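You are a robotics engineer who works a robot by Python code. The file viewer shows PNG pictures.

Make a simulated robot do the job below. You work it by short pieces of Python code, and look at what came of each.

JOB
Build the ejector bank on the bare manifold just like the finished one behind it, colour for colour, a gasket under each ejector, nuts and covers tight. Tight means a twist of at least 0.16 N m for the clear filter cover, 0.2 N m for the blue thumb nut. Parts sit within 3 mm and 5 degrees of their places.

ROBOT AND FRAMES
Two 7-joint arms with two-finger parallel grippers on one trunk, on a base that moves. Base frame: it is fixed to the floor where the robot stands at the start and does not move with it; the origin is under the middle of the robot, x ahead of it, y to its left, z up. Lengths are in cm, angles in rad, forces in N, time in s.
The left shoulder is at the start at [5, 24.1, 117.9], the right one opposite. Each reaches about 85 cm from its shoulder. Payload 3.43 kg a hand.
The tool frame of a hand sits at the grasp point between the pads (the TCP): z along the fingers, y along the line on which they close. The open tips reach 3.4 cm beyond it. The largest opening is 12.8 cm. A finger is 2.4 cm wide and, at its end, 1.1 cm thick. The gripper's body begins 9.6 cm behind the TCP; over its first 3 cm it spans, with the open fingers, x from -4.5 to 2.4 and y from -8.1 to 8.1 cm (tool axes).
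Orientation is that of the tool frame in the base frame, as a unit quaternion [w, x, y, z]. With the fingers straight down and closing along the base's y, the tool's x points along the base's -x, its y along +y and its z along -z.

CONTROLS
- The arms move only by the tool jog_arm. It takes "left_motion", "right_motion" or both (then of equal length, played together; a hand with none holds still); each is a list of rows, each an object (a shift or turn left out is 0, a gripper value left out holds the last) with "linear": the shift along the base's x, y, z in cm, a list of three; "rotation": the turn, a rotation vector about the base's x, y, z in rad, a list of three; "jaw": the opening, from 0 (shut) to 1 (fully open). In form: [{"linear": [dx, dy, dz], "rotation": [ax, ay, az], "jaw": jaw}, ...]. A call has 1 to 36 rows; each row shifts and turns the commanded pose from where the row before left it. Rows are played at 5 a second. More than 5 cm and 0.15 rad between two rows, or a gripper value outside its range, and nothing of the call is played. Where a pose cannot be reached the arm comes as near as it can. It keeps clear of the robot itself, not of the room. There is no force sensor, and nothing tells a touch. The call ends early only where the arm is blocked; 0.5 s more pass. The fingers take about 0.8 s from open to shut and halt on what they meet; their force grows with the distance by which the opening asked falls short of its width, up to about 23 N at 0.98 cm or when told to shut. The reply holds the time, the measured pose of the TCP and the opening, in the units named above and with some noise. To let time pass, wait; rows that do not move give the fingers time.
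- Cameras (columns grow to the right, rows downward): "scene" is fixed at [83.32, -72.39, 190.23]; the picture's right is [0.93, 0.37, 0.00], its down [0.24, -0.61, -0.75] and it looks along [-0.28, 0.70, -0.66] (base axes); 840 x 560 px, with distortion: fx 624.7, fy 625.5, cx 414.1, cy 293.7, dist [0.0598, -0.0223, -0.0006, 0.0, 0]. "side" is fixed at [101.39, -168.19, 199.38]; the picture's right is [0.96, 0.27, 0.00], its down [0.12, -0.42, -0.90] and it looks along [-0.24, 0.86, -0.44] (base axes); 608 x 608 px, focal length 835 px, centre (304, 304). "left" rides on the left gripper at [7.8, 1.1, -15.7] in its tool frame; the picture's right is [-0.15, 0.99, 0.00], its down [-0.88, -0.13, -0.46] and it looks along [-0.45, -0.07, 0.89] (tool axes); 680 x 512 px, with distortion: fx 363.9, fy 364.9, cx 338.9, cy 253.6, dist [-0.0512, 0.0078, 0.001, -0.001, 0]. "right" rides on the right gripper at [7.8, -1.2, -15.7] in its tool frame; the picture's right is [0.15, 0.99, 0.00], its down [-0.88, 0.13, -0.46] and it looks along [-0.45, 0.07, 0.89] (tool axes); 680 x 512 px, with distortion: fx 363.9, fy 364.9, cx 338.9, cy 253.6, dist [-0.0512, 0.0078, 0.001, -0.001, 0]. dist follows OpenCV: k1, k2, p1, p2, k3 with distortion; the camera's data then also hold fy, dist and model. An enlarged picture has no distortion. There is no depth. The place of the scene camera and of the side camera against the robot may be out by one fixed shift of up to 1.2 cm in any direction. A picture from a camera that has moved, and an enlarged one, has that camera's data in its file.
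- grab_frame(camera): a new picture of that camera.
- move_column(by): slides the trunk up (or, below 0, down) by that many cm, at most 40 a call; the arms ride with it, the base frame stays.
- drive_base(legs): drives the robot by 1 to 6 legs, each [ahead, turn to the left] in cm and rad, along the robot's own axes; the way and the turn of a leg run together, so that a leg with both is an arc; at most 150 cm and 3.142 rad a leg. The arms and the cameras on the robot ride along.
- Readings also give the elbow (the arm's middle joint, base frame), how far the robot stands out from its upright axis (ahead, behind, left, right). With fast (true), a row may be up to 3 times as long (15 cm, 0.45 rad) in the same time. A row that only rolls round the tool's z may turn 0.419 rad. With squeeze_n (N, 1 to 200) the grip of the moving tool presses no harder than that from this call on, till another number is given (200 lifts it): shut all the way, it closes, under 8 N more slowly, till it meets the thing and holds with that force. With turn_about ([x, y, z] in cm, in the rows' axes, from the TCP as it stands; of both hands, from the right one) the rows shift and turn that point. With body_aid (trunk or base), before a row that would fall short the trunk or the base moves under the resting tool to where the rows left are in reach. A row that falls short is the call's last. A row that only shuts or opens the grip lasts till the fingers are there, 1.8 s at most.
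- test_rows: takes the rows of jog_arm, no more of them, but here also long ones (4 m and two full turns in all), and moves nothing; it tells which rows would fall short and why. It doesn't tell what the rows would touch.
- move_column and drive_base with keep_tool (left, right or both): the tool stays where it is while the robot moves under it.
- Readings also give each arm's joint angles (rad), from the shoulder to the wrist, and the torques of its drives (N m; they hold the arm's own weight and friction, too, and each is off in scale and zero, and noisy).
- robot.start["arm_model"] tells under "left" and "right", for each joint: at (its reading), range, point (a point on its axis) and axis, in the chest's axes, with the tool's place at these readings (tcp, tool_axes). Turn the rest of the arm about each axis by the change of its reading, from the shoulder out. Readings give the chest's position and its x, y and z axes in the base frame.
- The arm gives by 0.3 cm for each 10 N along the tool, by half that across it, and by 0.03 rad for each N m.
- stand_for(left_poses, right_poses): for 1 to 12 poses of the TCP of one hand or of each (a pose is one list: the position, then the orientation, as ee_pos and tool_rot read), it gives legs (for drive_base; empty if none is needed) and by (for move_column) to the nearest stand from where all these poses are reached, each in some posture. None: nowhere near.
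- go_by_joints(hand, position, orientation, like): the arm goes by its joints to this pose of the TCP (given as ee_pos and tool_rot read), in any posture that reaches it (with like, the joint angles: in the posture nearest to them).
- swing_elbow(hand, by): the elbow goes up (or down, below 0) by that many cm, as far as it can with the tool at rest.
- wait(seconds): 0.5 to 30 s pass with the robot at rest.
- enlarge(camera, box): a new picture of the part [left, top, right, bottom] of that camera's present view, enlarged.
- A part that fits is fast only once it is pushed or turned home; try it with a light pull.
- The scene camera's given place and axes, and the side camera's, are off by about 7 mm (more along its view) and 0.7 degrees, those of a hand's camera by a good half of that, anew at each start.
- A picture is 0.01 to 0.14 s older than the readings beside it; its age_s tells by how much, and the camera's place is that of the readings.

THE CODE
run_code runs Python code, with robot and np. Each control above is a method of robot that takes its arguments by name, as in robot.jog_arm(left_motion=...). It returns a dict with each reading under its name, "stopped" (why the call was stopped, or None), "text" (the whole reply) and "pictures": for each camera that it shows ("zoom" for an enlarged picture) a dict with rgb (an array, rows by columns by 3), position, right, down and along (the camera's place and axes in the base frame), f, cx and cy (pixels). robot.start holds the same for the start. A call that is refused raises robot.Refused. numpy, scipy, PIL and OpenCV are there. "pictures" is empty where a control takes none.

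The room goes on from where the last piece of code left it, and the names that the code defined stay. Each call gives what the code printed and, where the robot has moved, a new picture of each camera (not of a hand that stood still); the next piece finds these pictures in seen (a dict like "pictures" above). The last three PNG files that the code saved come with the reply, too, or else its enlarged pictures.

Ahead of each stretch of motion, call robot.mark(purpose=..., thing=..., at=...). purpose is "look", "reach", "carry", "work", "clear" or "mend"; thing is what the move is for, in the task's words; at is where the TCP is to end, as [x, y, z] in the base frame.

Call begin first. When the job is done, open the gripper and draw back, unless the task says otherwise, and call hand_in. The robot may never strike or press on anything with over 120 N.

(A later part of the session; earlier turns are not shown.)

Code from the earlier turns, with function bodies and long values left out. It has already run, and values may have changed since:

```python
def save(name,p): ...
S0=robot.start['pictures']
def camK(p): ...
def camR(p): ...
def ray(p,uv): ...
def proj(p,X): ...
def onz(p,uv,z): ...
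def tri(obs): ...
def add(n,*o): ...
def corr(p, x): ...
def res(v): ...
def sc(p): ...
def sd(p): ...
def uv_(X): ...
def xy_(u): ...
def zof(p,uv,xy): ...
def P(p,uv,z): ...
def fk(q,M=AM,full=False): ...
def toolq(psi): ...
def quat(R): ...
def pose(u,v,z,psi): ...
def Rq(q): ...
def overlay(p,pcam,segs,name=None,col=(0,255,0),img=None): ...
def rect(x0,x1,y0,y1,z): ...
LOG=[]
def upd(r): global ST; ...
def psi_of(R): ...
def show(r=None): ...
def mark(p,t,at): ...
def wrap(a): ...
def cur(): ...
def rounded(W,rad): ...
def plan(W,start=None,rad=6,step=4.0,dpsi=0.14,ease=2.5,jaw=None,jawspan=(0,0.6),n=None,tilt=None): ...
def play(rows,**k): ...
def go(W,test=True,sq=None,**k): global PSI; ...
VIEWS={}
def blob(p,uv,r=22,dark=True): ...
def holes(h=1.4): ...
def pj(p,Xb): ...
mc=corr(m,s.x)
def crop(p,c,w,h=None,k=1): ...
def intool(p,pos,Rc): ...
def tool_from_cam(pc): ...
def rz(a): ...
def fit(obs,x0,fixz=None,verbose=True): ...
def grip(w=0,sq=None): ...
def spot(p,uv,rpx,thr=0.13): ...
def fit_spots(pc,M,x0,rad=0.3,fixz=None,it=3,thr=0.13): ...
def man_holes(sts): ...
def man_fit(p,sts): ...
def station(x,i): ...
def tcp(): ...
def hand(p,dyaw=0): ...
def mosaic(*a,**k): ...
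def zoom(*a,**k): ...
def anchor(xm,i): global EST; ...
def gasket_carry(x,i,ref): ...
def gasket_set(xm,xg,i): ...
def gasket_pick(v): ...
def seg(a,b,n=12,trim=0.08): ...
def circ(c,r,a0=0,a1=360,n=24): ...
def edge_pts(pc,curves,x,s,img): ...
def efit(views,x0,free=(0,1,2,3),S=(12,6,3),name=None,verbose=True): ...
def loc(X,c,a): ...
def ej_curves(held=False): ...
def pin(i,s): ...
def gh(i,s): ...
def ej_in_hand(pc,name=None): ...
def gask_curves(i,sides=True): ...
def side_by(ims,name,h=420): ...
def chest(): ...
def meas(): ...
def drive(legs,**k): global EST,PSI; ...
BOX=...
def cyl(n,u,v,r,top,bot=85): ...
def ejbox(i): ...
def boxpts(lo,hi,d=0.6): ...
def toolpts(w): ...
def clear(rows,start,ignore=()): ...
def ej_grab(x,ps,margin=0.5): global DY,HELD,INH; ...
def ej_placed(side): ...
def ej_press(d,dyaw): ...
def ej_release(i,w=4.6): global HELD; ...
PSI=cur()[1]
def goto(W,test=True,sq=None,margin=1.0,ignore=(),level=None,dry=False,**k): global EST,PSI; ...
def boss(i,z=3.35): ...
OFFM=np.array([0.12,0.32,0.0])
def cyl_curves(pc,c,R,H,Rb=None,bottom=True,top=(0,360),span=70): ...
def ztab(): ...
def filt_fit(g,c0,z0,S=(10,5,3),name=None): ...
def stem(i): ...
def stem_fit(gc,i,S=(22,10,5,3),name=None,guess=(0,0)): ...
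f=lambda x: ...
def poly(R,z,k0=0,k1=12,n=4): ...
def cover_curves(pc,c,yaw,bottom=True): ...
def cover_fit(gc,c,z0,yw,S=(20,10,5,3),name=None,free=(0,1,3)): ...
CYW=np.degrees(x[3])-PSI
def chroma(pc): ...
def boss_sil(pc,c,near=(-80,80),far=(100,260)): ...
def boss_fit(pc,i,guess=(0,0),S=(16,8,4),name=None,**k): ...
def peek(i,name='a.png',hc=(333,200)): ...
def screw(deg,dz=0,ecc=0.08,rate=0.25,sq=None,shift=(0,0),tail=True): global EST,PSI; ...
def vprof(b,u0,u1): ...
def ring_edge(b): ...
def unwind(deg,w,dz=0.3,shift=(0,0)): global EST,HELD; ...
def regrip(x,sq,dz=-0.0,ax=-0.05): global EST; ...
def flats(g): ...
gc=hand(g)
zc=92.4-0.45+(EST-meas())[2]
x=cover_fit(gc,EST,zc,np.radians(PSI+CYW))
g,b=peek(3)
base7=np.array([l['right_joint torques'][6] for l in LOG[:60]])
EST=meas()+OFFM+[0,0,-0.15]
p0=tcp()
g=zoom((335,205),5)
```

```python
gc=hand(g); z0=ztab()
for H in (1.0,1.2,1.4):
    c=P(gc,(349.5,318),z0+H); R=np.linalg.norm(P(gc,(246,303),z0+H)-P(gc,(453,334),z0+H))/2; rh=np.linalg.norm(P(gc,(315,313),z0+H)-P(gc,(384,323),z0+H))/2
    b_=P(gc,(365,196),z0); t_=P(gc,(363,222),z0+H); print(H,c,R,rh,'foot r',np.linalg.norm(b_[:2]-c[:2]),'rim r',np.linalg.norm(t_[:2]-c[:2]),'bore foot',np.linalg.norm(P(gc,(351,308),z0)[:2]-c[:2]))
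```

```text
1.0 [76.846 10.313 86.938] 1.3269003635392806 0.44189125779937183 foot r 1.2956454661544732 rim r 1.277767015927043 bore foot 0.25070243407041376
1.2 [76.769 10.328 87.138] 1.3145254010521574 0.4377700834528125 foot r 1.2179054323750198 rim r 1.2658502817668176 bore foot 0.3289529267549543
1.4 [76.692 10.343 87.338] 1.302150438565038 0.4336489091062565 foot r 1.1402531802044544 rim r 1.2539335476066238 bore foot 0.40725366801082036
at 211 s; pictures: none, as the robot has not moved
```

```python
NH=1.25
def nut_fit(gc,c,ztop,S=(20,10,5,3),name=None,R=1.29):
    d=uv_(gc['position'])-np.array([c[0],c[1],ztop]); a=np.degrees(np.arctan2(d[1],d[0]))
    x=efit([(gc,[circ([0,0,-0.05],R,a+125,a+235,24)])],[c[0],c[1],ztop,0],free=(0,1),S=S,verbose=False)
    return efit([(gc,[circ([0,0,-0.05],R,a+125,a+235,24),circ([0,0,0],0.435,a-85,a+85,20),circ([0,0,0],0.435,a+110,a+250,12)])],x,free=(0,1),S=(4,3),name=name)
x=nut_fit(gc,[76.75,10.33],z0+NH)
goto([[x[0]+0.06,x[1],EST[2]-1.2,PSI],[x[0]+0.06,x[1],z0+3.75,PSI]],step=1.3,rad=0.8,jaw=3.8,margin=0.2)
r=grip(0,sq=15)
g=zoom((333,222),5); gc=hand(g); z0=ztab(); x=nut_fit(gc,EST,z0+NH,name='a.png'); INH=loc(x[:3]-[0,0,NH],tcp(),PSI); print('in hand',INH)
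```

```text
efit [76.758 10.319 87.188] yaw 0.00 n 56 med 0.68 in 0.64
  rows 5 clearance [(0.6, 'table'), (1.3, 'sign'), (5.3, 'rack1'), (12.2, 'rack1base')]
stopped None | t 212.4 tcp [76.412  9.849 89.76 ] fk [76.559  9.833 89.606] psi 162.17 z [-0.002 -0.001 -1.   ] w 3.76
  q [1.639, 2.403, -1.695, 1.134, -1.585, 1.48, -2.519] tq [-8.14, -0.21, 5.67, 1.65, 0.05, -0.06, 0.2]
  elbow [ 47.6     2.617 116.2  ] chest [  1.01  19.02 117.72] head 90.23 [-4.06, 18.43, 1.841] [28.0, 28.0, 57.5, 80.3]
  est [76.818 10.319 89.688] est-meas [0.332 0.478 0.005]
stopped None | t 213.6 tcp [76.407  9.83  89.77 ] fk [76.549  9.836 89.613] psi 162.17 z [-0.001 -0.002 -1.   ] w 2.49
  q [1.639, 2.403, -1.695, 1.134, -1.585, 1.48, -2.519] tq [-8.37, -0.44, 5.79, 1.21, 0.08, 0.01, 0.16]
  elbow [ 47.542   2.633 116.18 ] chest [  1.     19.023 117.72 ] head 90.23 [-4.06, 18.43, 1.841] [28.0, 28.0, 57.5, 80.3]
efit [76.73  10.333 87.126] yaw 0.00 n 56 med 1.55 in 0.41
in hand [ 0.087  0.014 -3.812]
at 214 s; pictures: scene, right, side, a.png
```

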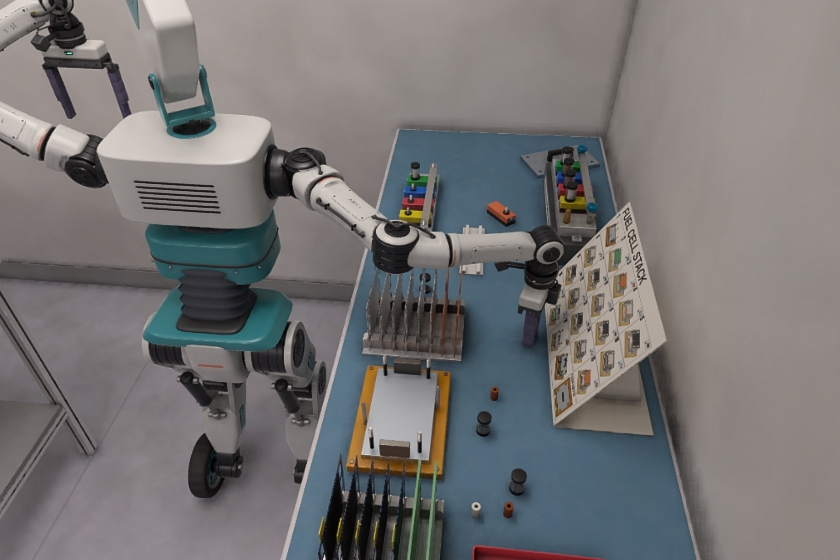

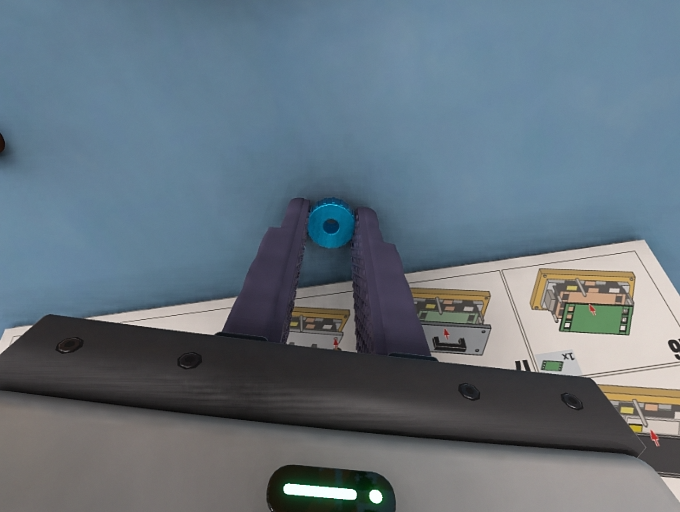

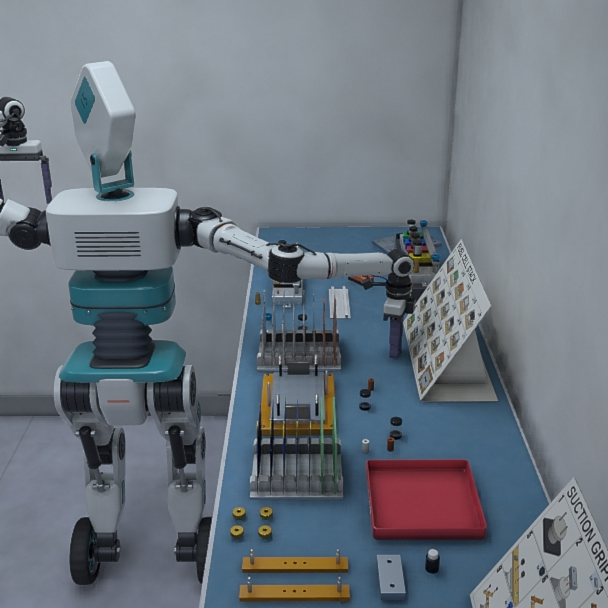

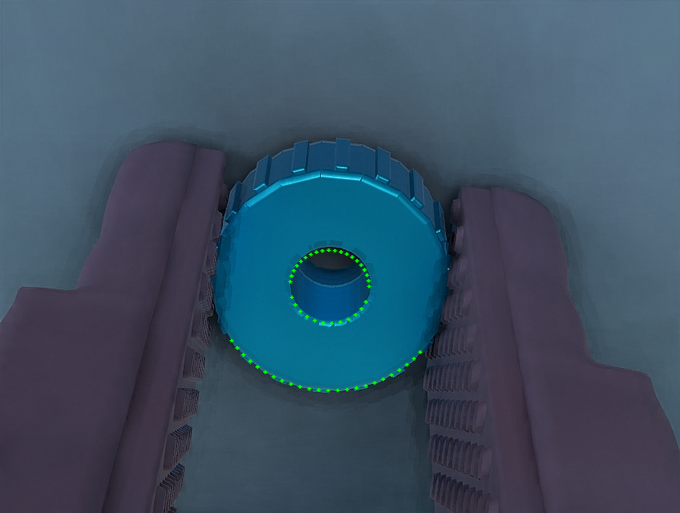

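```python
HELD=([-1.3,-1.3,2.5],[1.3,1.3,3.82])
mark('carry','blue thumb nut',[49.15,72.25,96.3]); p0=tcp(); ps=-106
t=np.array([49.15,72.25,0])-rz(np.radians(ps))@INH+[0.2,0.2,0]
goto([[p0[0]-0.5,p0[1]+1,97,PSI],[72,34,100,-172],[57,66,101,-118],[t[0],t[1],100.5,ps],[t[0],t[1],98.3,ps]],rad=4,step=3.8,ease=3,ignore=('table',),margin=0.5)
g=zoom((335,205),5); m=mosaic((220,0,446,256),zoom=3); side_by([g,m],'a.png',600)
```

```text
rows 24 clearance [(0.6, 'studF'), (1.6, 'sign'), (2.0, 'bar'), (3.6, 'stem3')]
stopped None | t 218.8 tcp [49.138 72.082 98.14 ] fk [49.068 72.017 98.238] psi -106.00 z [ 0.004  0.    -1.   ] w 2.49
  q [1.45, 1.0, -1.216, 1.129, -1.744, 1.77, -2.758] tq [11.13, 2.09, 5.96, 2.59, 0.18, -0.08, 0.18]
  elbow [ 49.964  42.501 116.19 ] chest [  1.01  19.02 117.75] head 90.23 [-4.06, 18.43, 1.841] [57.6, 28.0, 57.5, 55.7]
  est [49.36  72.538 98.3  ] est-meas [0.258 0.489 0.111]
at 219 s; pictures: scene, right, side, a.png
```

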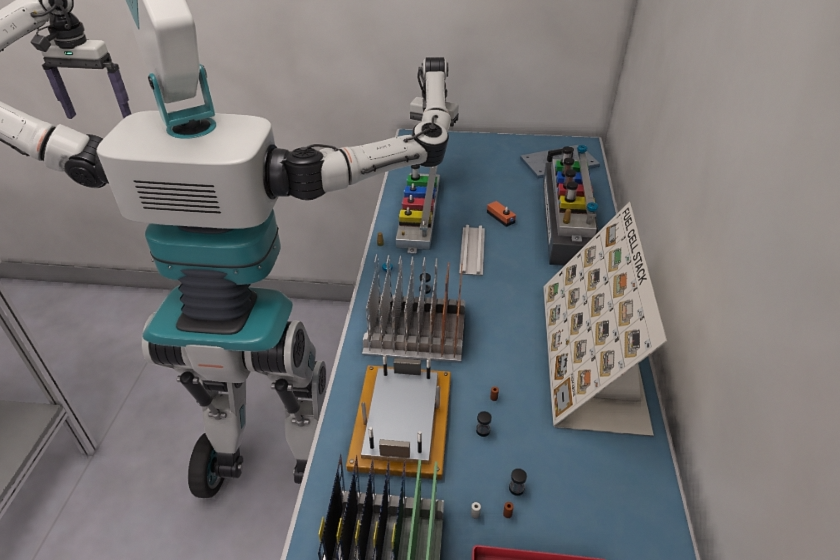

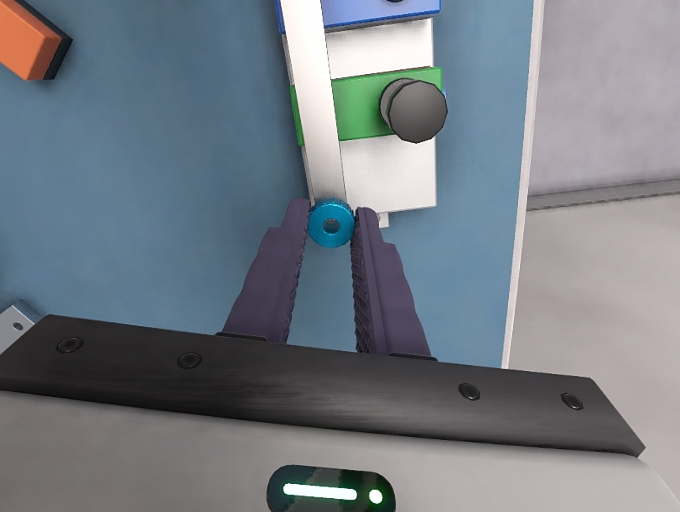

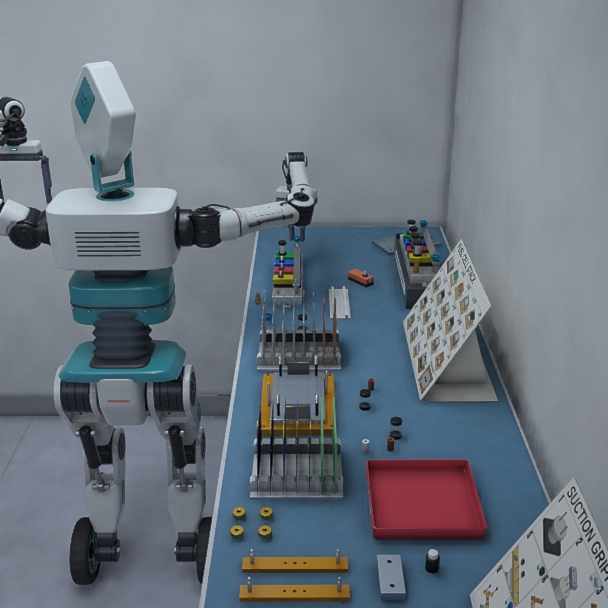

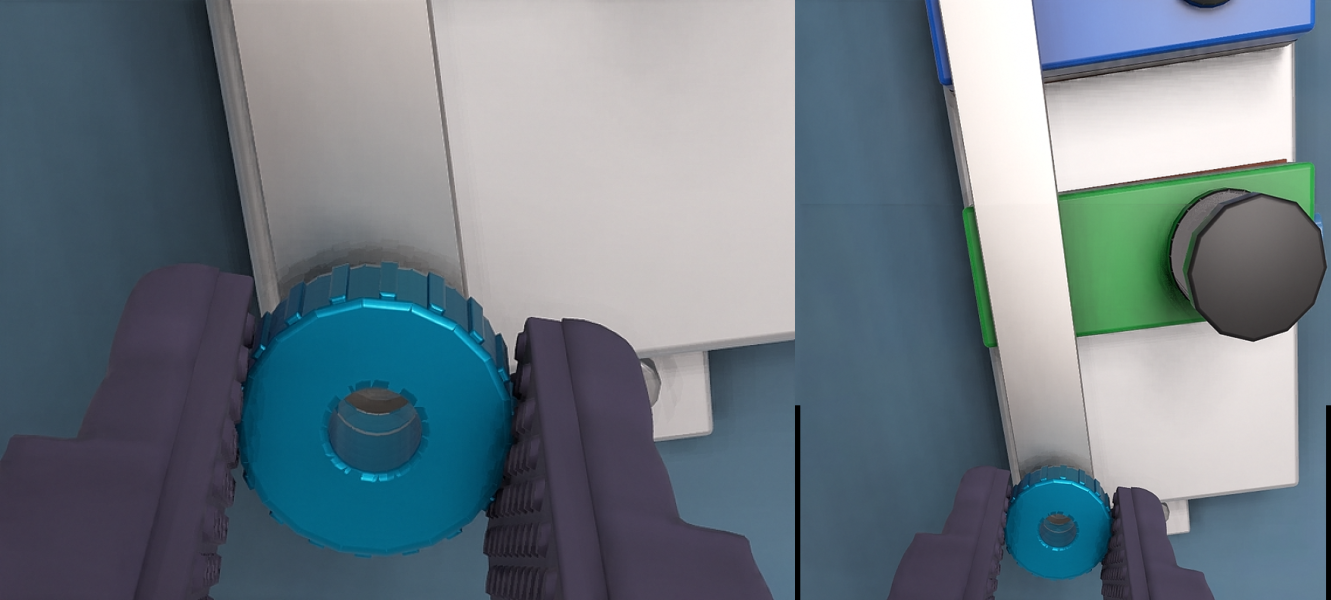

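```python
g4=hand(VIEWS['g4'])
print('g4 corners',P(g4,(137,69),88.68),P(g4,(662,152),88.68),'stud',P(g4,(587,326),93.79))
print('v1',[P(mc,a,88.68) for a in [(1722,112),(1760,320),(1600,582),(1000,840)]])
pc=hand(m); dz=(EST-meas())[2]+0.1
k=m['rgb'].shape[0]/600
print('now corner',P(pc,((1298-795)*k,485*k),88.68+dz),'end edge',P(pc,((1170-795)*k,501*k),88.68+dz),'side',P(pc,((1296-795)*k,100*k),88.68+dz),P(pc,((1298-795)*k,400*k),88.68+dz))
x=cover_fit(pc,stem(3)[:2]+[0.2,0.3],91.8+dz,0.2,S=(25,12,6)); print('cover',x[:3]-stem(3))
xn=nut_fit(hand(g),EST,EST[2]+INH[2]+NH,S=(8,4)); print('nut',xn[:3],loc(xn[:3]-[0,0,NH],tcp(),PSI))
c=proj(sd(S0['side']),xy_([49.15,72.25,94]))[0]; b=zoom(c,16,'side'); c=proj(sc(S0['scene']),xy_([49.15,72.25,94]))[0]; a=zoom(c,16,'scene'); side_by([a,b],'a.png',500)
```

```text
g4 corners [41.815 74.505 88.68 ] [50.892 74.542 88.68 ] stud [49.171 72.27  93.79 ]
v1 [array([41.957, 74.53 , 88.68 ]), array([46.703, 74.507, 88.68 ]), array([51.397, 69.435, 88.68 ]), array([51.244, 51.174, 88.68 ])]
now corner [42.061 74.689 88.891] end edge [46.17  74.708 88.891] side [42.023 63.983 88.891] [42.038 71.932 88.891]
cover [ 0.134  0.232 -0.089]
efit [49.346 72.452 95.738] yaw 0.00 n 56 med 1.50 in 0.36
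nut [49.346 72.452 95.738] [ 0.087  0.01  -3.812]
at 219 s; pictures: a.png
```

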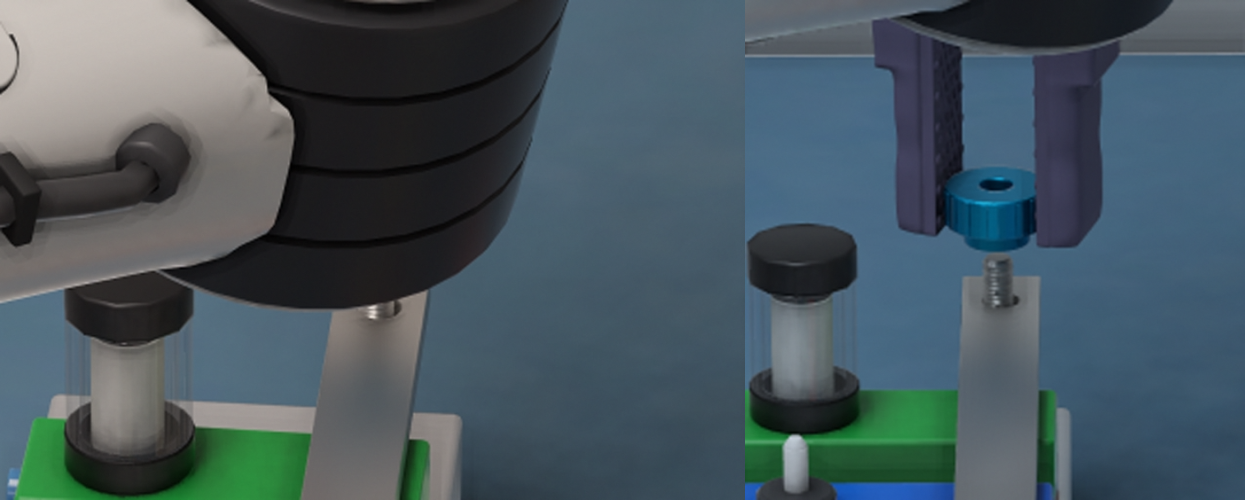

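```python
NH=1.5
xn=nut_fit(hand(g),EST,EST[2]+INH[2]+NH,S=(8,4),R=1.27); INH=loc(xn[:3]-[0,0,NH],tcp(),PSI); print(INH)
d=np.array([49.38,72.48])-xn[:2]; print(d)
t=EST+[d[0],d[1],0]
goto([[t[0],t[1],EST[2]-0.3,PSI],[t[0],t[1],EST[2]-1.0,PSI]],step=0.35,rad=0.15,margin=-9)
def peekn(v,name='a.png'):
    g=zoom((333,215),5); c=proj(sd(S0['side']),xy_([49.15,v,94]))[0]; b=zoom(c,16,'side'); side_by([g,b],name,480); return g,b
g,b=peekn(72.25); print('bottom',meas()[2]+INH[2])
```

```text
efit [49.327 72.353 95.988] yaw 0.00 n 56 med 1.48 in 0.46
[ 0.187  0.018 -3.812]
[0.053 0.127]
  rows 6 clearance [(-0.4, 'studF'), (1.0, 'bar'), (3.2, 'ej3'), (3.9, 'stem3')]
stopped None | t 220.1 tcp [49.059 72.248 97.28 ] fk [49.106 72.129 97.108] psi -106.00 z [ 0.002  0.001 -1.   ] w 2.49
  q [1.429, 1.0, -1.22, 1.127, -1.745, 1.745, -2.758] tq [11.24, 1.89, 5.74, 2.09, 0.12, -0.01, 0.16]
  elbow [ 50.089  42.54  115.95 ] chest [  1.003  19.032 117.75 ] head 90.23 [-4.06, 18.43, 1.841] [57.7, 28.0, 57.5, 55.6]
  est [49.414 72.665 97.3  ] est-meas [0.332 0.476 0.106]
bottom 93.38203016911629
at 220 s; pictures: scene, right, side, a.png
```

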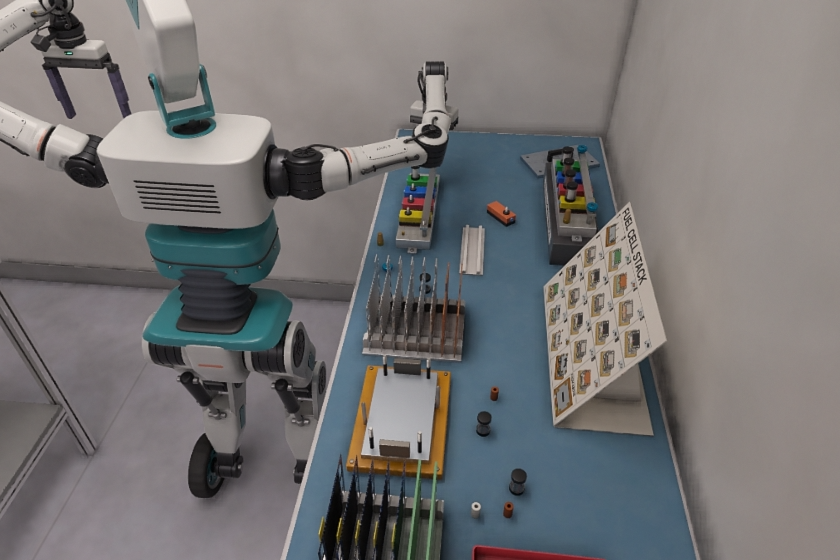

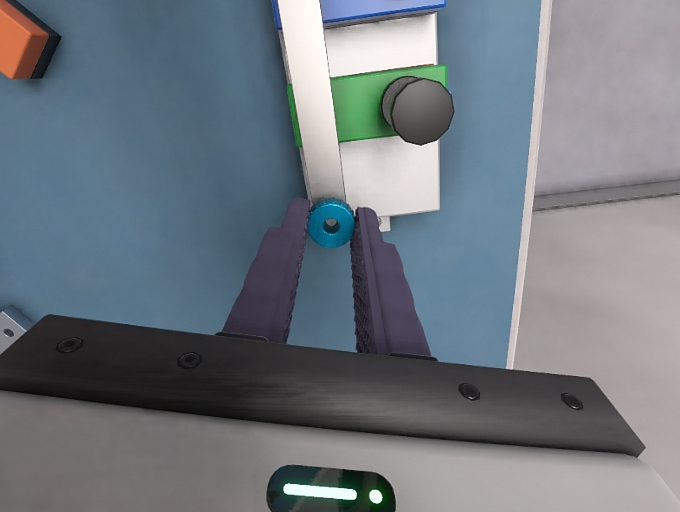

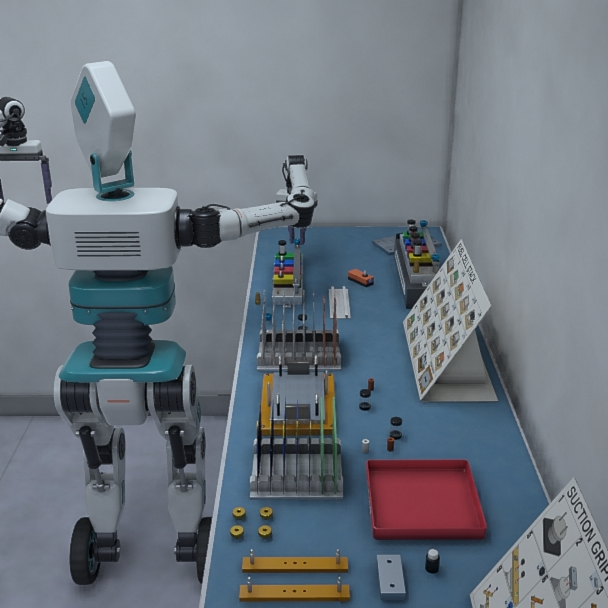

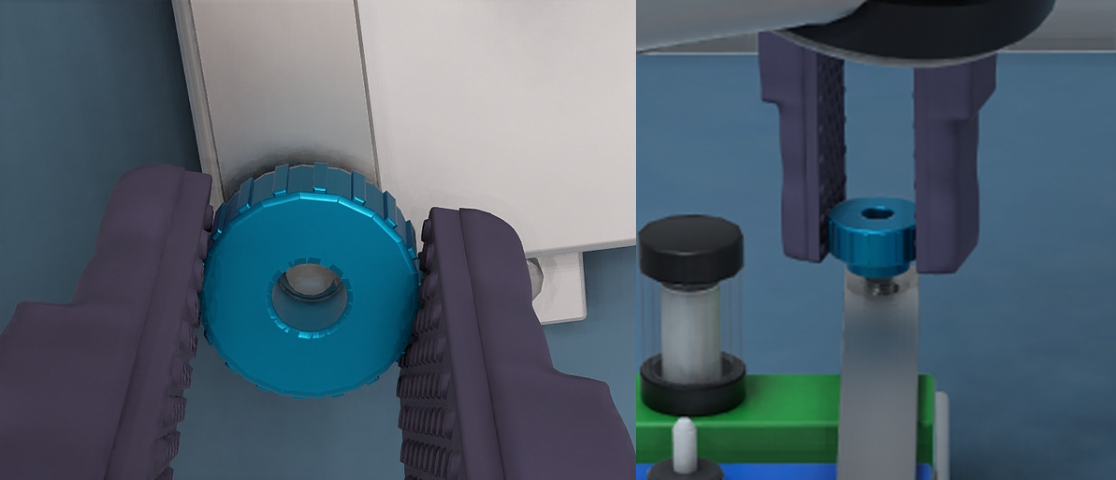

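```python
goto([[EST[0],EST[1],EST[2]-0.65,PSI]],n=3,margin=-9)
g,b=peekn(72.25); print('bottom',meas()[2]+INH[2])
```

```text
rows 3 clearance [(-0.5, 'studF'), (0.3, 'bar'), (2.8, 'ej3'), (4.1, 'manifold')]
stopped None | t 220.9 tcp [49.071 72.256 97.06 ] fk [49.098 72.17  96.997] psi -106.08 z [ 0.004  0.005 -1.   ] w 2.49
  q [1.424, 1.002, -1.218, 1.129, -1.745, 1.737, -2.758] tq [7.21, 2.02, 3.57, 2.09, 0.3, 0.2, 0.16]
  elbow [ 50.135  42.289 115.75 ] chest [  0.97   18.989 117.76 ] head 90.23 [-4.06, 18.44, 1.841] [57.7, 28.0, 57.6, 55.6]
  est [49.414 72.665 96.65 ] est-meas [ 0.329  0.452 -0.378]
bottom 93.21664940444336
at 221 s; pictures: scene, side, a.png
```

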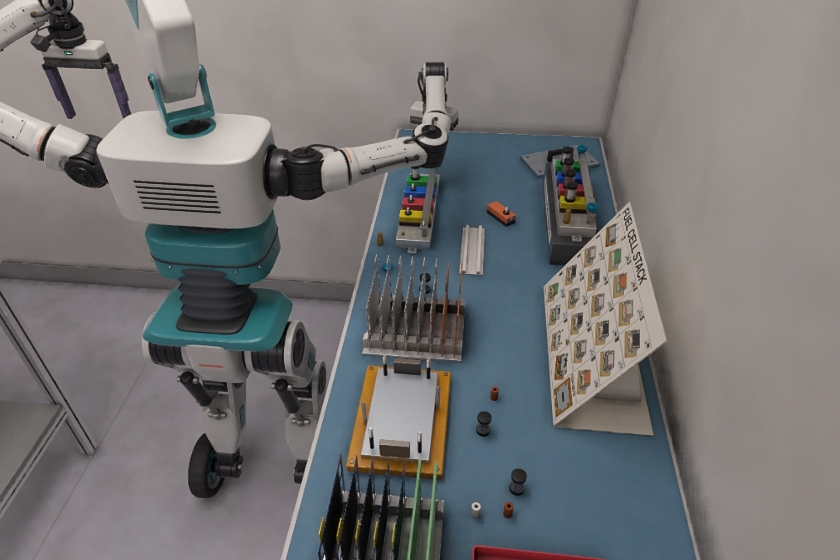

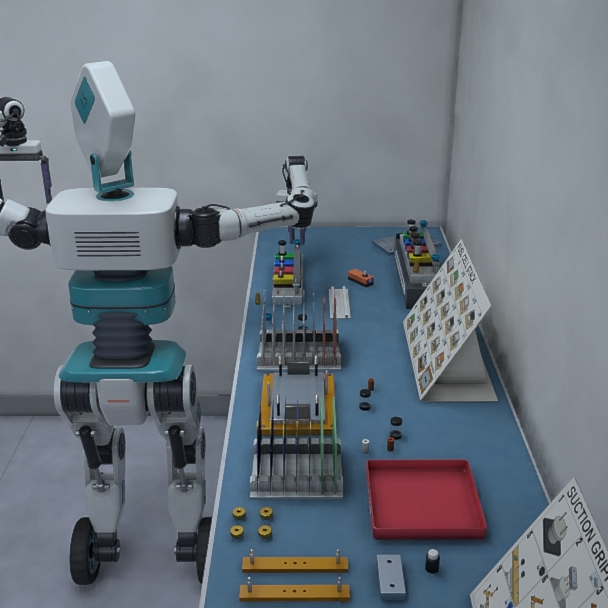

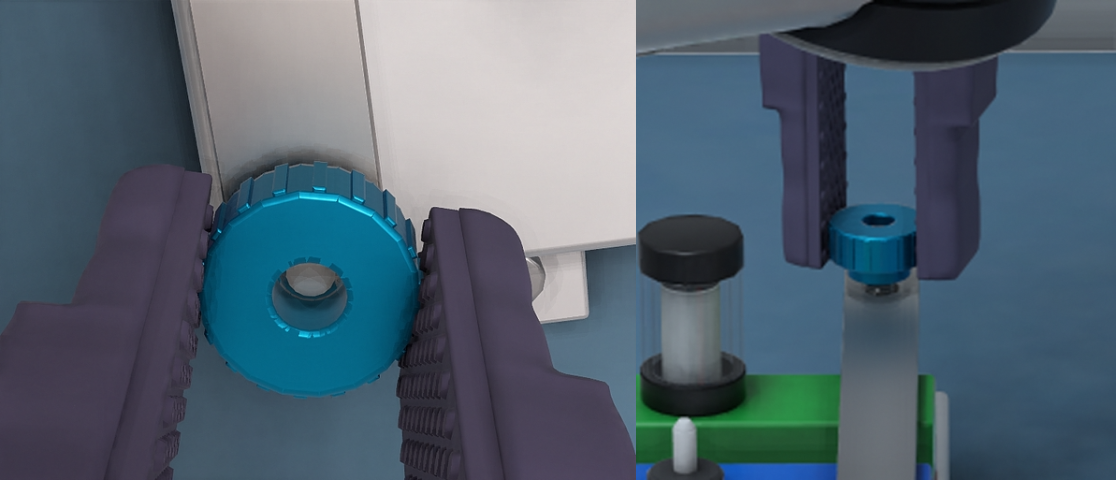

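```python
mark('work','blue thumb nut',[49.15,72.25,96.5])
screw(320,dz=0.08,ecc=0.24,rate=0.3)
g,b=peekn(72.25); print('bottom',meas()[2]+INH[2])
```

```text
stopped None | t 225.4 tcp [48.901 72.24  96.81 ] fk [48.878 72.249 96.743] psi -66.12 z [ 0.003 -0.003 -1.   ] w 2.38
  q [1.299, 0.963, -1.002, 1.127, -1.866, 1.808, 2.812] tq [9.68, 3.95, 4.86, 2.51, -0.2, -0.21, 0.19]
  elbow [ 49.66   42.905 113.91 ] chest [  1.012  19.03  117.9  ] head 90.22 [-4.06, 18.43, 1.841] [57.8, 28.0, 57.6, 55.3]
  PSI -426 lag -0.12 est-meas [ 0.361  0.409 -0.047] z 96.78 tq7 0.19
bottom 92.96495602074954
at 225 s; pictures: scene, right, side, a.png
```

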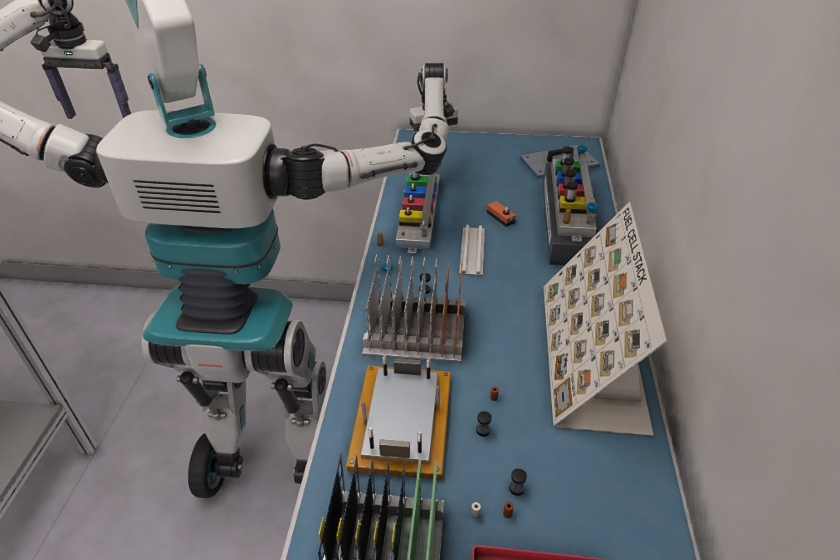

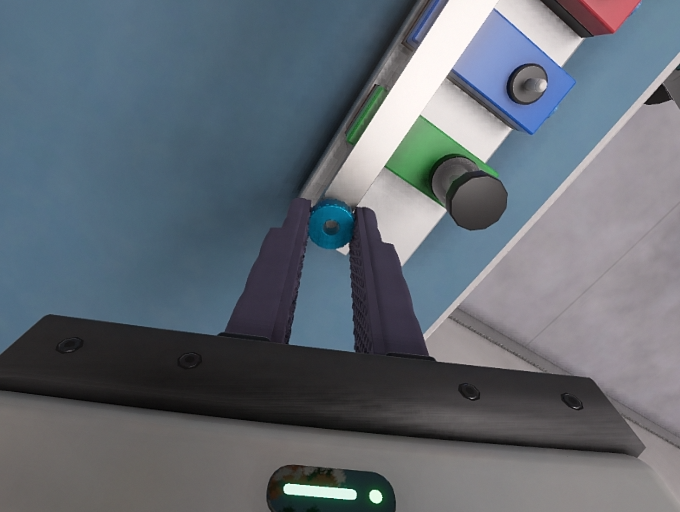

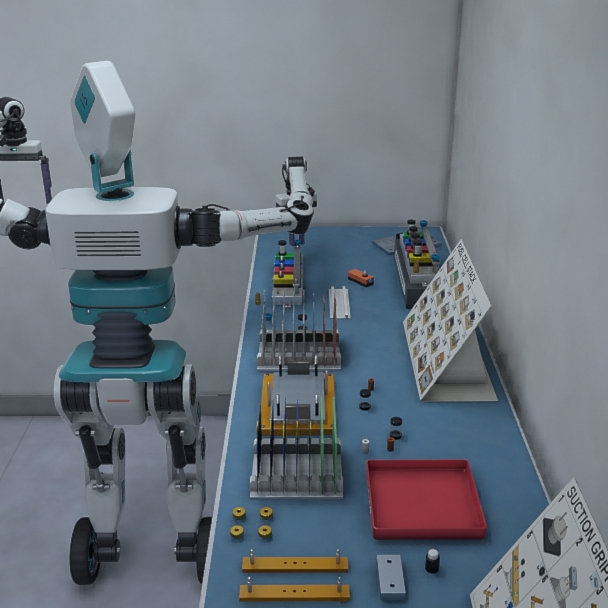

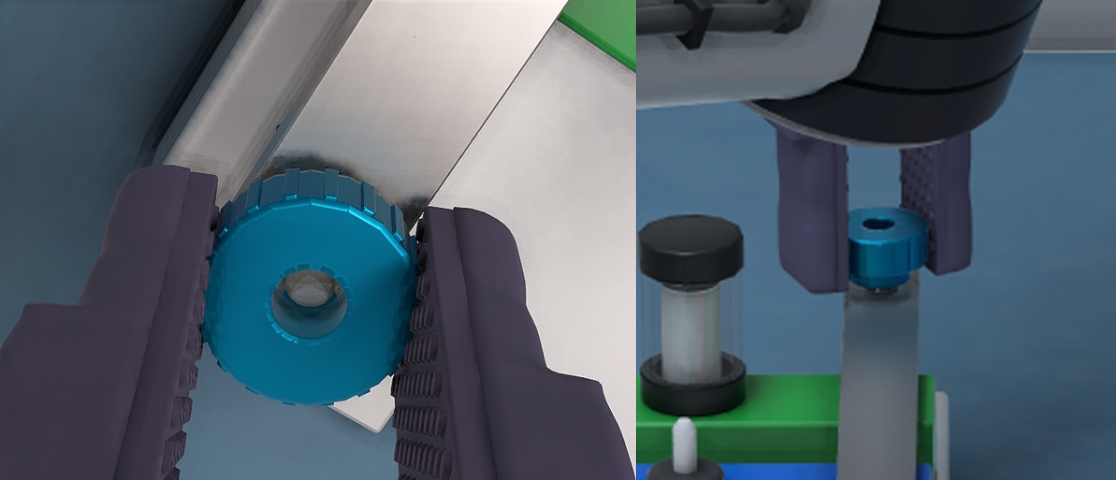

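```python
def nut_cycle(zb,back,turn,sq=15,dzu=0.1):
    """zb: nut's bottom in measured height"""
    global INH
    unwind(back,3.5,dz=dzu)
    g=zoom((333,215),5); x=nut_fit(hand(g),EST,zb+NH+(EST-meas())[2],R=1.27); rel=loc(x[:3]-[0,0,NH],tcp(),PSI); print('  nut rel',rel); assert np.abs(rel[:2]).max()<0.6
    regrip(x,sq,dz=float(np.clip(3.8+rel[2],-0.3,0.3)))
    r=None
    if turn: r=screw(turn,dz=-0.16*turn/320,ecc=0.03,rate=0.33)
    return r
def nut_top(b):
    im=np.asarray(b['rgb']).astype(float); m_=(im[...,2]>im[...,0]+45)&(im[...,1]>im[...,0]+35)&(im[...,0]<45); ys,xs=np.nonzero(m_[200:420,230:380]); return np.percentile(ys,[0.5,50,99.5])+200
print(nut_top(b))
zb=93.2-0.13
r=nut_cycle(zb,322,322); g,b=peekn(72.25); print(nut_top(b)); zb-=0.125
if r['right_joint torques'][6]<0.3:
    r=nut_cycle(zb,322,322); g,b=peekn(72.25); print(nut_top(b)); zb-=0.125
```

```text
[264. 312. 362.]
stopped None | t 226.6 tcp [48.96  72.192 96.67 ] fk [49.002 72.129 96.708] psi -65.86 z [ 0.003  0.    -1.   ] w 3.44
  q [1.297, 0.969, -1.002, 1.134, -1.864, 1.808, 2.812] tq [11.14, 3.45, 5.55, 3.12, 0.11, -0.07, 0.21]
  elbow [ 49.334  43.004 113.8  ] chest [  1.052  19.061 117.9  ] head 90.23 [-4.06, 18.43, 1.841] [57.7, 28.0, 57.6, 55.5]
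stopped None | t 230.2 tcp [49.012 72.23  96.64 ] fk [49.129 72.149 96.765] psi -103.57 z [-0.001  0.002 -1.   ] w 3.44
  q [1.419, 1.004, -1.222, 1.131, -1.74, 1.731, -2.798] tq [11.23, 1.85, 5.68, 2.11, 0.11, -0.04, 0.14]
  elbow [ 50.298  42.318 115.79 ] chest [  1.062  19.058 117.9  ] head 90.23 [-4.06, 18.43, 1.841] [57.6, 28.0, 57.6, 55.7]
  PSI -104 lag 0.43 est-meas [0.231 0.469 0.128] z 96.7 tq7 0.14
efit [49.307 72.55  94.698] yaw 0.00 n 56 med 1.62 in 0.43
  nut rel [ 0.103  0.032 -3.632]
stopped None | t 231.3 tcp [49.035 72.162 96.94 ] fk [49.074 71.959 96.986] psi -103.73 z [-0.001  0.002 -1.   ] w 2.42
  q [1.421, 1.009, -1.22, 1.141, -1.738, 1.738, -2.793] tq [11.47, 1.91, 5.86, 2.36, 0.15, -0.04, 0.17]
  elbow [ 50.011  42.178 116.16 ] chest [  1.062  19.058 117.9  ] head 90.23 [-4.06, 18.43, 1.841] [57.5, 28.0, 57.5, 55.8]
stopped None | t 235.5 tcp [48.996 72.058 96.73 ] fk [48.924 72.083 96.773] psi -65.86 z [ 0.001  0.002 -1.   ] w 2.36
  q [1.297, 0.972, -0.995, 1.138, -1.864, 1.813, 2.81] tq [10.05, 4.24, 4.9, 2.29, -0.44, 0.11, 0.19]
  elbow [ 49.222  42.589 113.67 ] chest [  0.924  19.085 117.7  ] head 90.23 [-4.06, 18.43, 1.841] [57.6, 28.0, 57.6, 55.5]
  PSI -426 lag 0.14 est-meas [0.316 0.429 0.085] z 96.75 tq7 0.19
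[269. 316. 365.]
stopped None | t 236.8 tcp [48.882 72.017 96.66 ] fk [48.909 72.08  96.67 ] psi -65.86 z [ 0.001  0.002 -1.   ] w 3.46
  q [1.295, 0.972, -0.995, 1.14, -1.864, 1.812, 2.81] tq [12.07, 3.08, 5.21, 2.79, 0.05, 0.0, 0.15]
  elbow [ 49.222  42.589 113.67 ] chest [  0.968  19.094 117.7  ] head 90.23 [-4.06, 18.43, 1.841] [57.6, 28.0, 57.5, 55.6]
stopped None | t 240.4 tcp [48.998 72.027 96.78 ] fk [48.925 72.051 96.773] psi -103.57 z [ 0.003 -0.005 -1.   ] w 3.46
  q [1.421, 1.002, -1.218, 1.133, -1.742, 1.744, -2.798] tq [11.32, 2.35, 5.69, 2.18, 0.1, 0.09, 0.13]
  elbow [ 50.005  42.687 115.6  ] chest [  0.961  19.106 117.7  ] head 90.23 [-4.06, 18.43, 1.841] [57.6, 28.0, 57.5, 55.7]
  PSI -104 lag 0.43 est-meas [0.366 0.466 0.16 ] z 96.78 tq7 0.13
efit [49.382 72.5   94.605] yaw 0.00 n 56 med 1.36 in 0.50
  nut rel [-0.009  0.054 -3.832]
stopped None | t 241.6 tcp [49.014 71.97  96.85 ] fk [48.914 71.967 96.775] psi -103.57 z [ 0.    -0.004 -1.   ] w 2.42
  q [1.419, 1.005, -1.216, 1.136, -1.74, 1.744, -2.798] tq [11.65, 2.87, 5.87, 1.24, -0.48, -0.05, 0.1]
  elbow [ 50.414  42.555 115.96 ] chest [  0.936  19.092 117.7  ] head 90.23 [-4.06, 18.43, 1.841] [57.5, 28.0, 57.5, 55.7]
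stopped None | t 245.9 tcp [48.894 72.024 96.63 ] fk [49.049 72.055 96.65 ] psi -66.12 z [ 0.003  0.003 -1.   ] w 2.32
  q [1.297, 0.976, -1.007, 1.143, -1.859, 1.803, 2.819] tq [10.12, 3.73, 4.95, 2.42, -0.07, 0.21, 0.21]
  elbow [ 49.878  42.639 113.45 ] chest [  1.045  19.073 117.83 ] head 90.22 [-4.05, 18.43, 1.841] [57.6, 28.0, 57.6, 55.6]
  PSI -426 lag -0.12 est-meas [0.379 0.41  0.104] z 96.64 tq7 0.21
[273. 320. 366.]
at 246 s; pictures: scene, side, a.png
```

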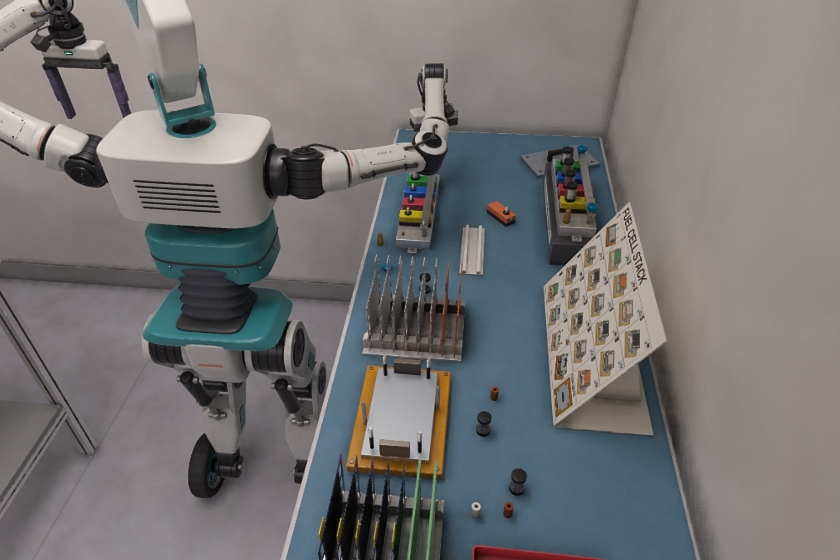

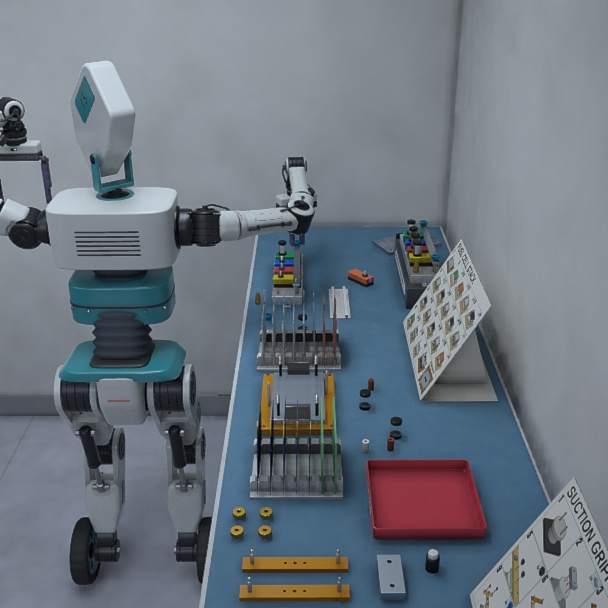

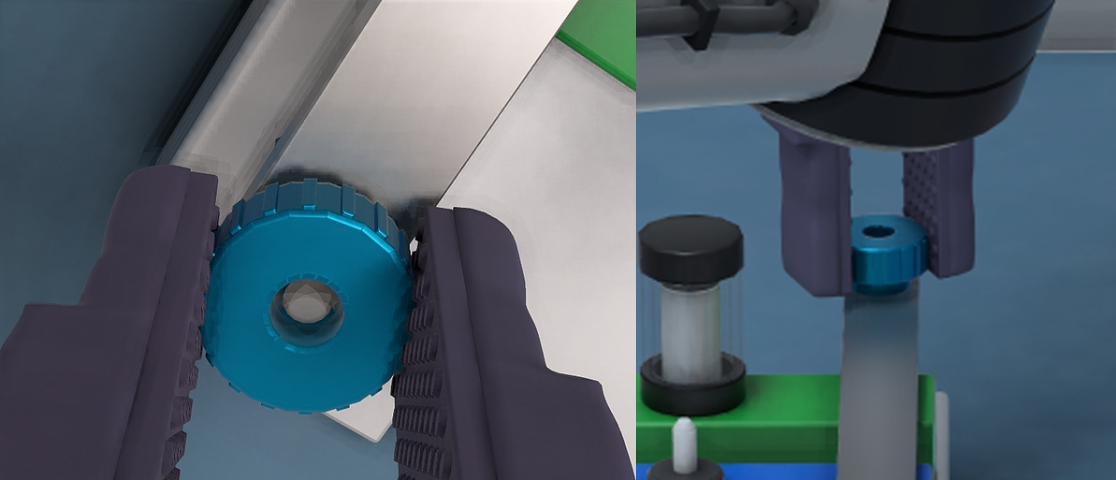

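```python
nut_cycle(zb,322,0,sq=20)
tot=964
for a in (130,96,96):
    r=screw(a,dz=-0.16*a/320,ecc=0.03,rate=0.3); tot+=a
    if r['right_joint torques'][6]>0.33: break
g,b=peekn(72.25); print(tot,nut_top(b)); zb-=0.11
```

```text
stopped None | t 247.0 tcp [48.927 71.994 96.61 ] fk [49.024 72.03  96.608] psi -65.61 z [ 0.004  0.002 -1.   ] w 3.47
  q [1.297, 0.977, -1.009, 1.147, -1.859, 1.803, 2.81] tq [11.68, 2.93, 5.37, 2.71, 0.08, 0.03, 0.18]
  elbow [ 49.749  42.622 113.76 ] chest [  1.067  19.077 117.82 ] head 90.23 [-4.06, 18.43, 1.841] [57.6, 28.0, 57.6, 55.6]
stopped None | t 250.7 tcp [49.02  72.031 96.71 ] fk [49.145 72.009 96.586] psi -103.57 z [ 0.001 -0.002 -1.   ] w 3.47
  q [1.415, 1.007, -1.22, 1.136, -1.74, 1.733, -2.8] tq [11.78, 1.73, 5.58, 2.04, 0.08, -0.01, 0.15]
  elbow [ 50.175  42.589 115.98 ] chest [  1.067  19.077 117.82 ] head 90.23 [-4.06, 18.43, 1.841] [57.5, 28.0, 57.6, 55.8]
  PSI -104 lag 0.43 est-meas [0.32  0.434 0.196] z 96.65 tq7 0.15
efit [49.345 72.547 94.516] yaw 0.00 n 56 med 1.52 in 0.38
  nut rel [-0.076 -0.079 -3.828]
stopped None | t 251.5 tcp [48.957 72.141 96.65 ] fk [49.169 72.065 96.542] psi -103.73 z [ 0.  0. -1.] w 2.44
  q [1.415, 1.004, -1.22, 1.129, -1.74, 1.733, -2.801] tq [11.21, 2.72, 5.55, 2.28, -0.21, 0.01, 0.22]
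  elbow [ 50.236  42.396 115.9  ] chest [  1.057  19.08  117.82 ] head 90.23 [-4.06, 18.43, 1.841] [57.6, 28.0, 57.6, 55.7]
stopped None | t 253.7 tcp [48.961 72.005 96.56 ] fk [49.131 71.993 96.55 ] psi 126.16 z [-0.004 -0.002 -1.   ] w 2.32
  q [1.384, 1.0, -1.164, 1.136, -1.768, 1.754, -0.529] tq [10.92, 3.26, 5.69, 2.45, -0.02, 0.57, 0.21]
  elbow [ 49.944  42.424 115.15 ] chest [  1.097  19.111 117.77 ] head 90.23 [-4.06, 18.43, 1.841] [60.6, 28.0, 57.5, 55.7]
  PSI -234 lag 0.16 est-meas [0.297 0.446 0.196] z 96.56 tq7 0.21
stopped None | t 255.4 tcp [48.937 71.991 96.52 ] fk [49.068 71.968 96.475] psi 30.20 z [-0.001  0.004 -1.   ] w 2.32
  q [1.333, 0.993, -1.079, 1.148, -1.813, 1.777, 1.145] tq [10.32, 3.4, 5.42, 2.69, 0.08, 0.57, 0.22]
  elbow [ 49.869  42.341 114.03 ] chest [  1.099  19.12  117.77 ] head 90.23 [-4.06, 18.43, 1.841] [59.7, 28.0, 57.5, 56.7]
  PSI -330 lag 0.2 est-meas [0.297 0.475 0.205] z 96.5 tq7 0.22
stopped None | t 257.1 tcp [48.889 72.004 96.59 ] fk [48.955 71.985 96.589] psi -65.61 z [ 0.003 -0.003 -1.   ] w 2.32
  q [1.319, 0.979, -1.04, 1.14, -1.841, 1.799, 2.813] tq [11.22, 2.69, 5.52, 2.46, -0.05, 0.19, 0.17]
  elbow [ 50.015  42.612 114.05 ] chest [  1.003  19.032 117.63 ] head 90.22 [-4.06, 18.43, 1.841] [57.6, 28.0, 57.5, 55.6]
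  PSI -426 lag 0.39 est-meas [0.391 0.502 0.065] z 96.59 tq7 0.17
1286 [278. 322. 366.]
at 257 s; pictures: scene, side, a.png
```

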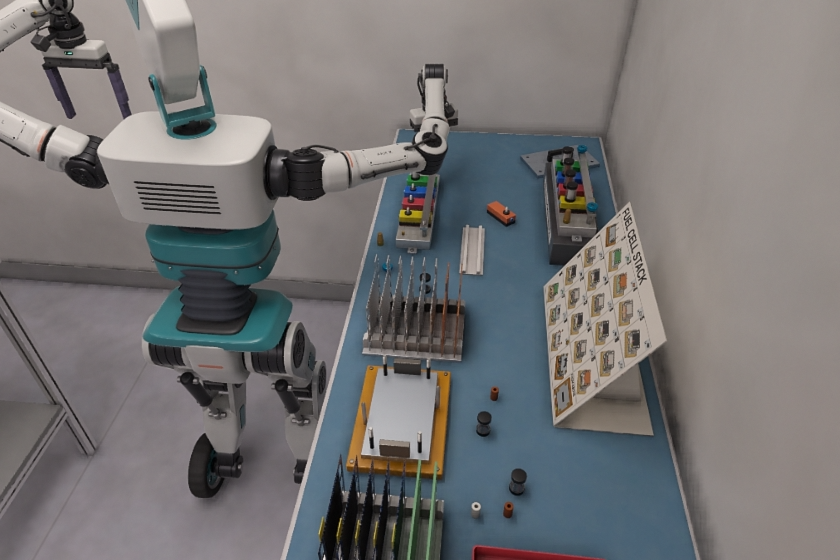

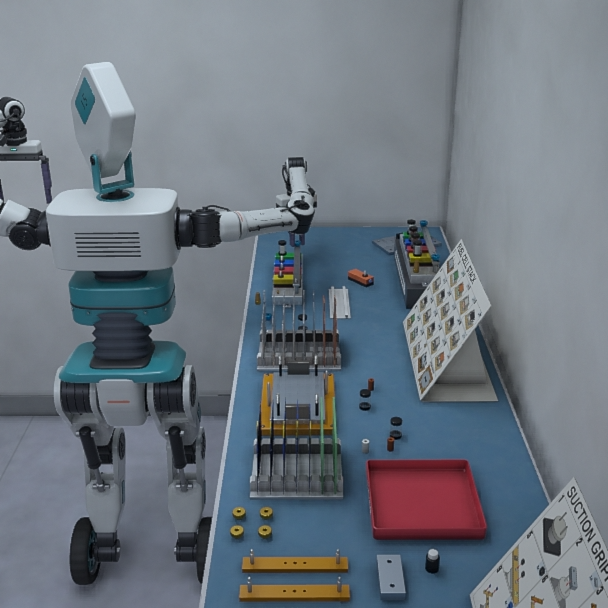

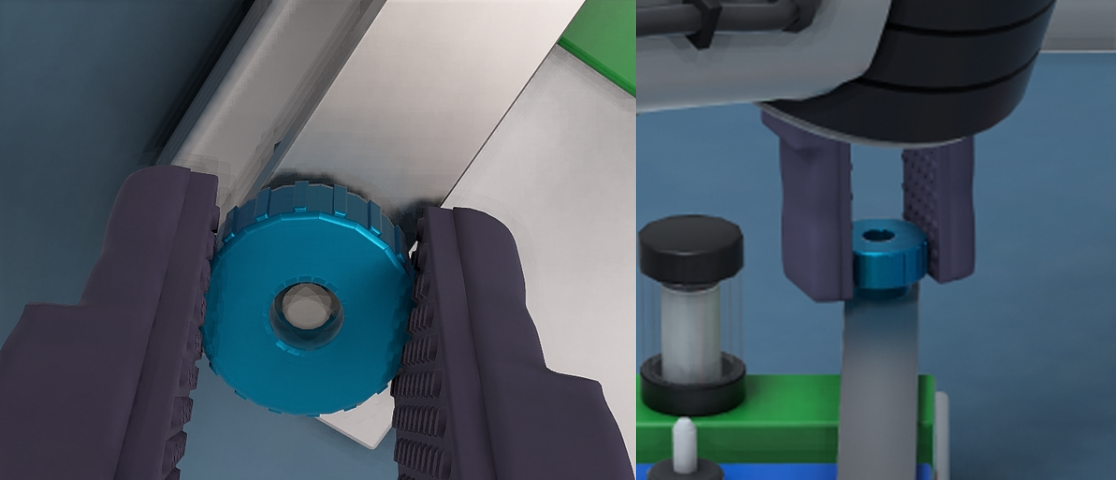

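```python
import inspect
print(BOX)
print(EST,PSI,HELD,INH)
show()
```

```text
{'rack1': ([38.5, 0.5, 85], [60.6, 20.3, 102.3]), 'rack1base': ([38.5, 0.5, 85], [62, 21, 90]), 'fc': ([41, -28.6, 85], [59.6, -2.8, 96]), 'rack2': ([38, -52, 85], [60.8, -31, 102.5]), 'rack2base': ([38, -52, 85], [62, -31, 90]), 'sample': ([84, 38, 85], [97, 79, 104]), 'wall': ([0, 109.7, 0], [120, 130, 250]), 'table': ([32.6, -200, 80], [110, 110, 85.7]), 'manifold': ([41.7, 40.8, 85], [51, 74.7, 88.75]), 'studN': ([48.4, 42.5, 88], [49.9, 44, 93.85]), 'studF': ([48.4, 71.5, 88], [49.9, 73, 93.85]), 'grack': ([59.3, 31.5, 85], [65.5, 52, 87]), 'orange': ([63, 54, 85], [74.5, 62.5, 90.4]), 'plate': ([76, 78, 85], [100, 102, 92]), 'tray': ([65, -65, 85], [92, -39.5, 89]), 'covA': ([49.900000000000006, 23.4, 85], [52.5, 26.0, 90.4]), 'covB': ([65.4, -17.6, 85], [68.0, -15.0, 90.4]), 'covC': ([71.9, -29.6, 85], [74.5, -27.0, 90.4]), 'white2': ([64.95, -34.85, 85], [66.45, -33.35, 88.4]), 'brown1': ([67.95, -8.45, 85], [69.45, -6.95, 88.4]), 'brown2': ([70.65, -34.25, 85], [72.15, -32.75, 88.4]), 'nutA': ([39.4, 30.200000000000003, 85], [42.199999999999996, 33.0, 87.1]), 'sil': ([36.45, 41.4, 85], [38.25, 43.199999999999996, 89.4]), 'ej0': ([42, 47.05, 88], [50.7, 50.45, 91.7]), 'stem0': ([44.050000000000004, 48.45, 91], [44.65, 49.05, 93.7]), 'ej1': ([42, 53.05, 88], [50.7, 56.45, 91.7]), 'stem1': ([44.050000000000004, 54.45, 91], [44.65, 55.05, 93.7]), 'ej3': ([42, 65.05, 88], [50.7, 68.45, 91.7]), 'stem3': ([np.float64(43.02), np.float64(65.41999999999999), 91], [np.float64(45.82), np.float64(68.22), 96.5]), 'ej2': ([42, 59.05, 88], [50.7, 62.45, 91.7]), 'stem2': ([44.050000000000004, 60.45, 91], [44.65, 61.05, 93.7]), 'bar': ([48.15, 41.7, 91], [50.2, 73.8, 92.5])}
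[49.313 72.497 96.655] -426 None [ 0.187  0.018 -3.812]
stopped None | t 257.1 tcp [48.889 72.004 96.59 ] fk [48.955 71.985 96.589] psi -65.61 z [ 0.003 -0.003 -1.   ] w 2.32
  q [1.319, 0.979, -1.04, 1.14, -1.841, 1.799, 2.813] tq [11.22, 2.69, 5.52, 2.46, -0.05, 0.19, 0.17]
  elbow [ 50.015  42.612 114.05 ] chest [  1.003  19.032 117.63 ] head 90.22 [-4.06, 18.43, 1.841] [57.6, 28.0, 57.5, 55.6]
at 257 s; pictures: none, as the robot has not moved
```

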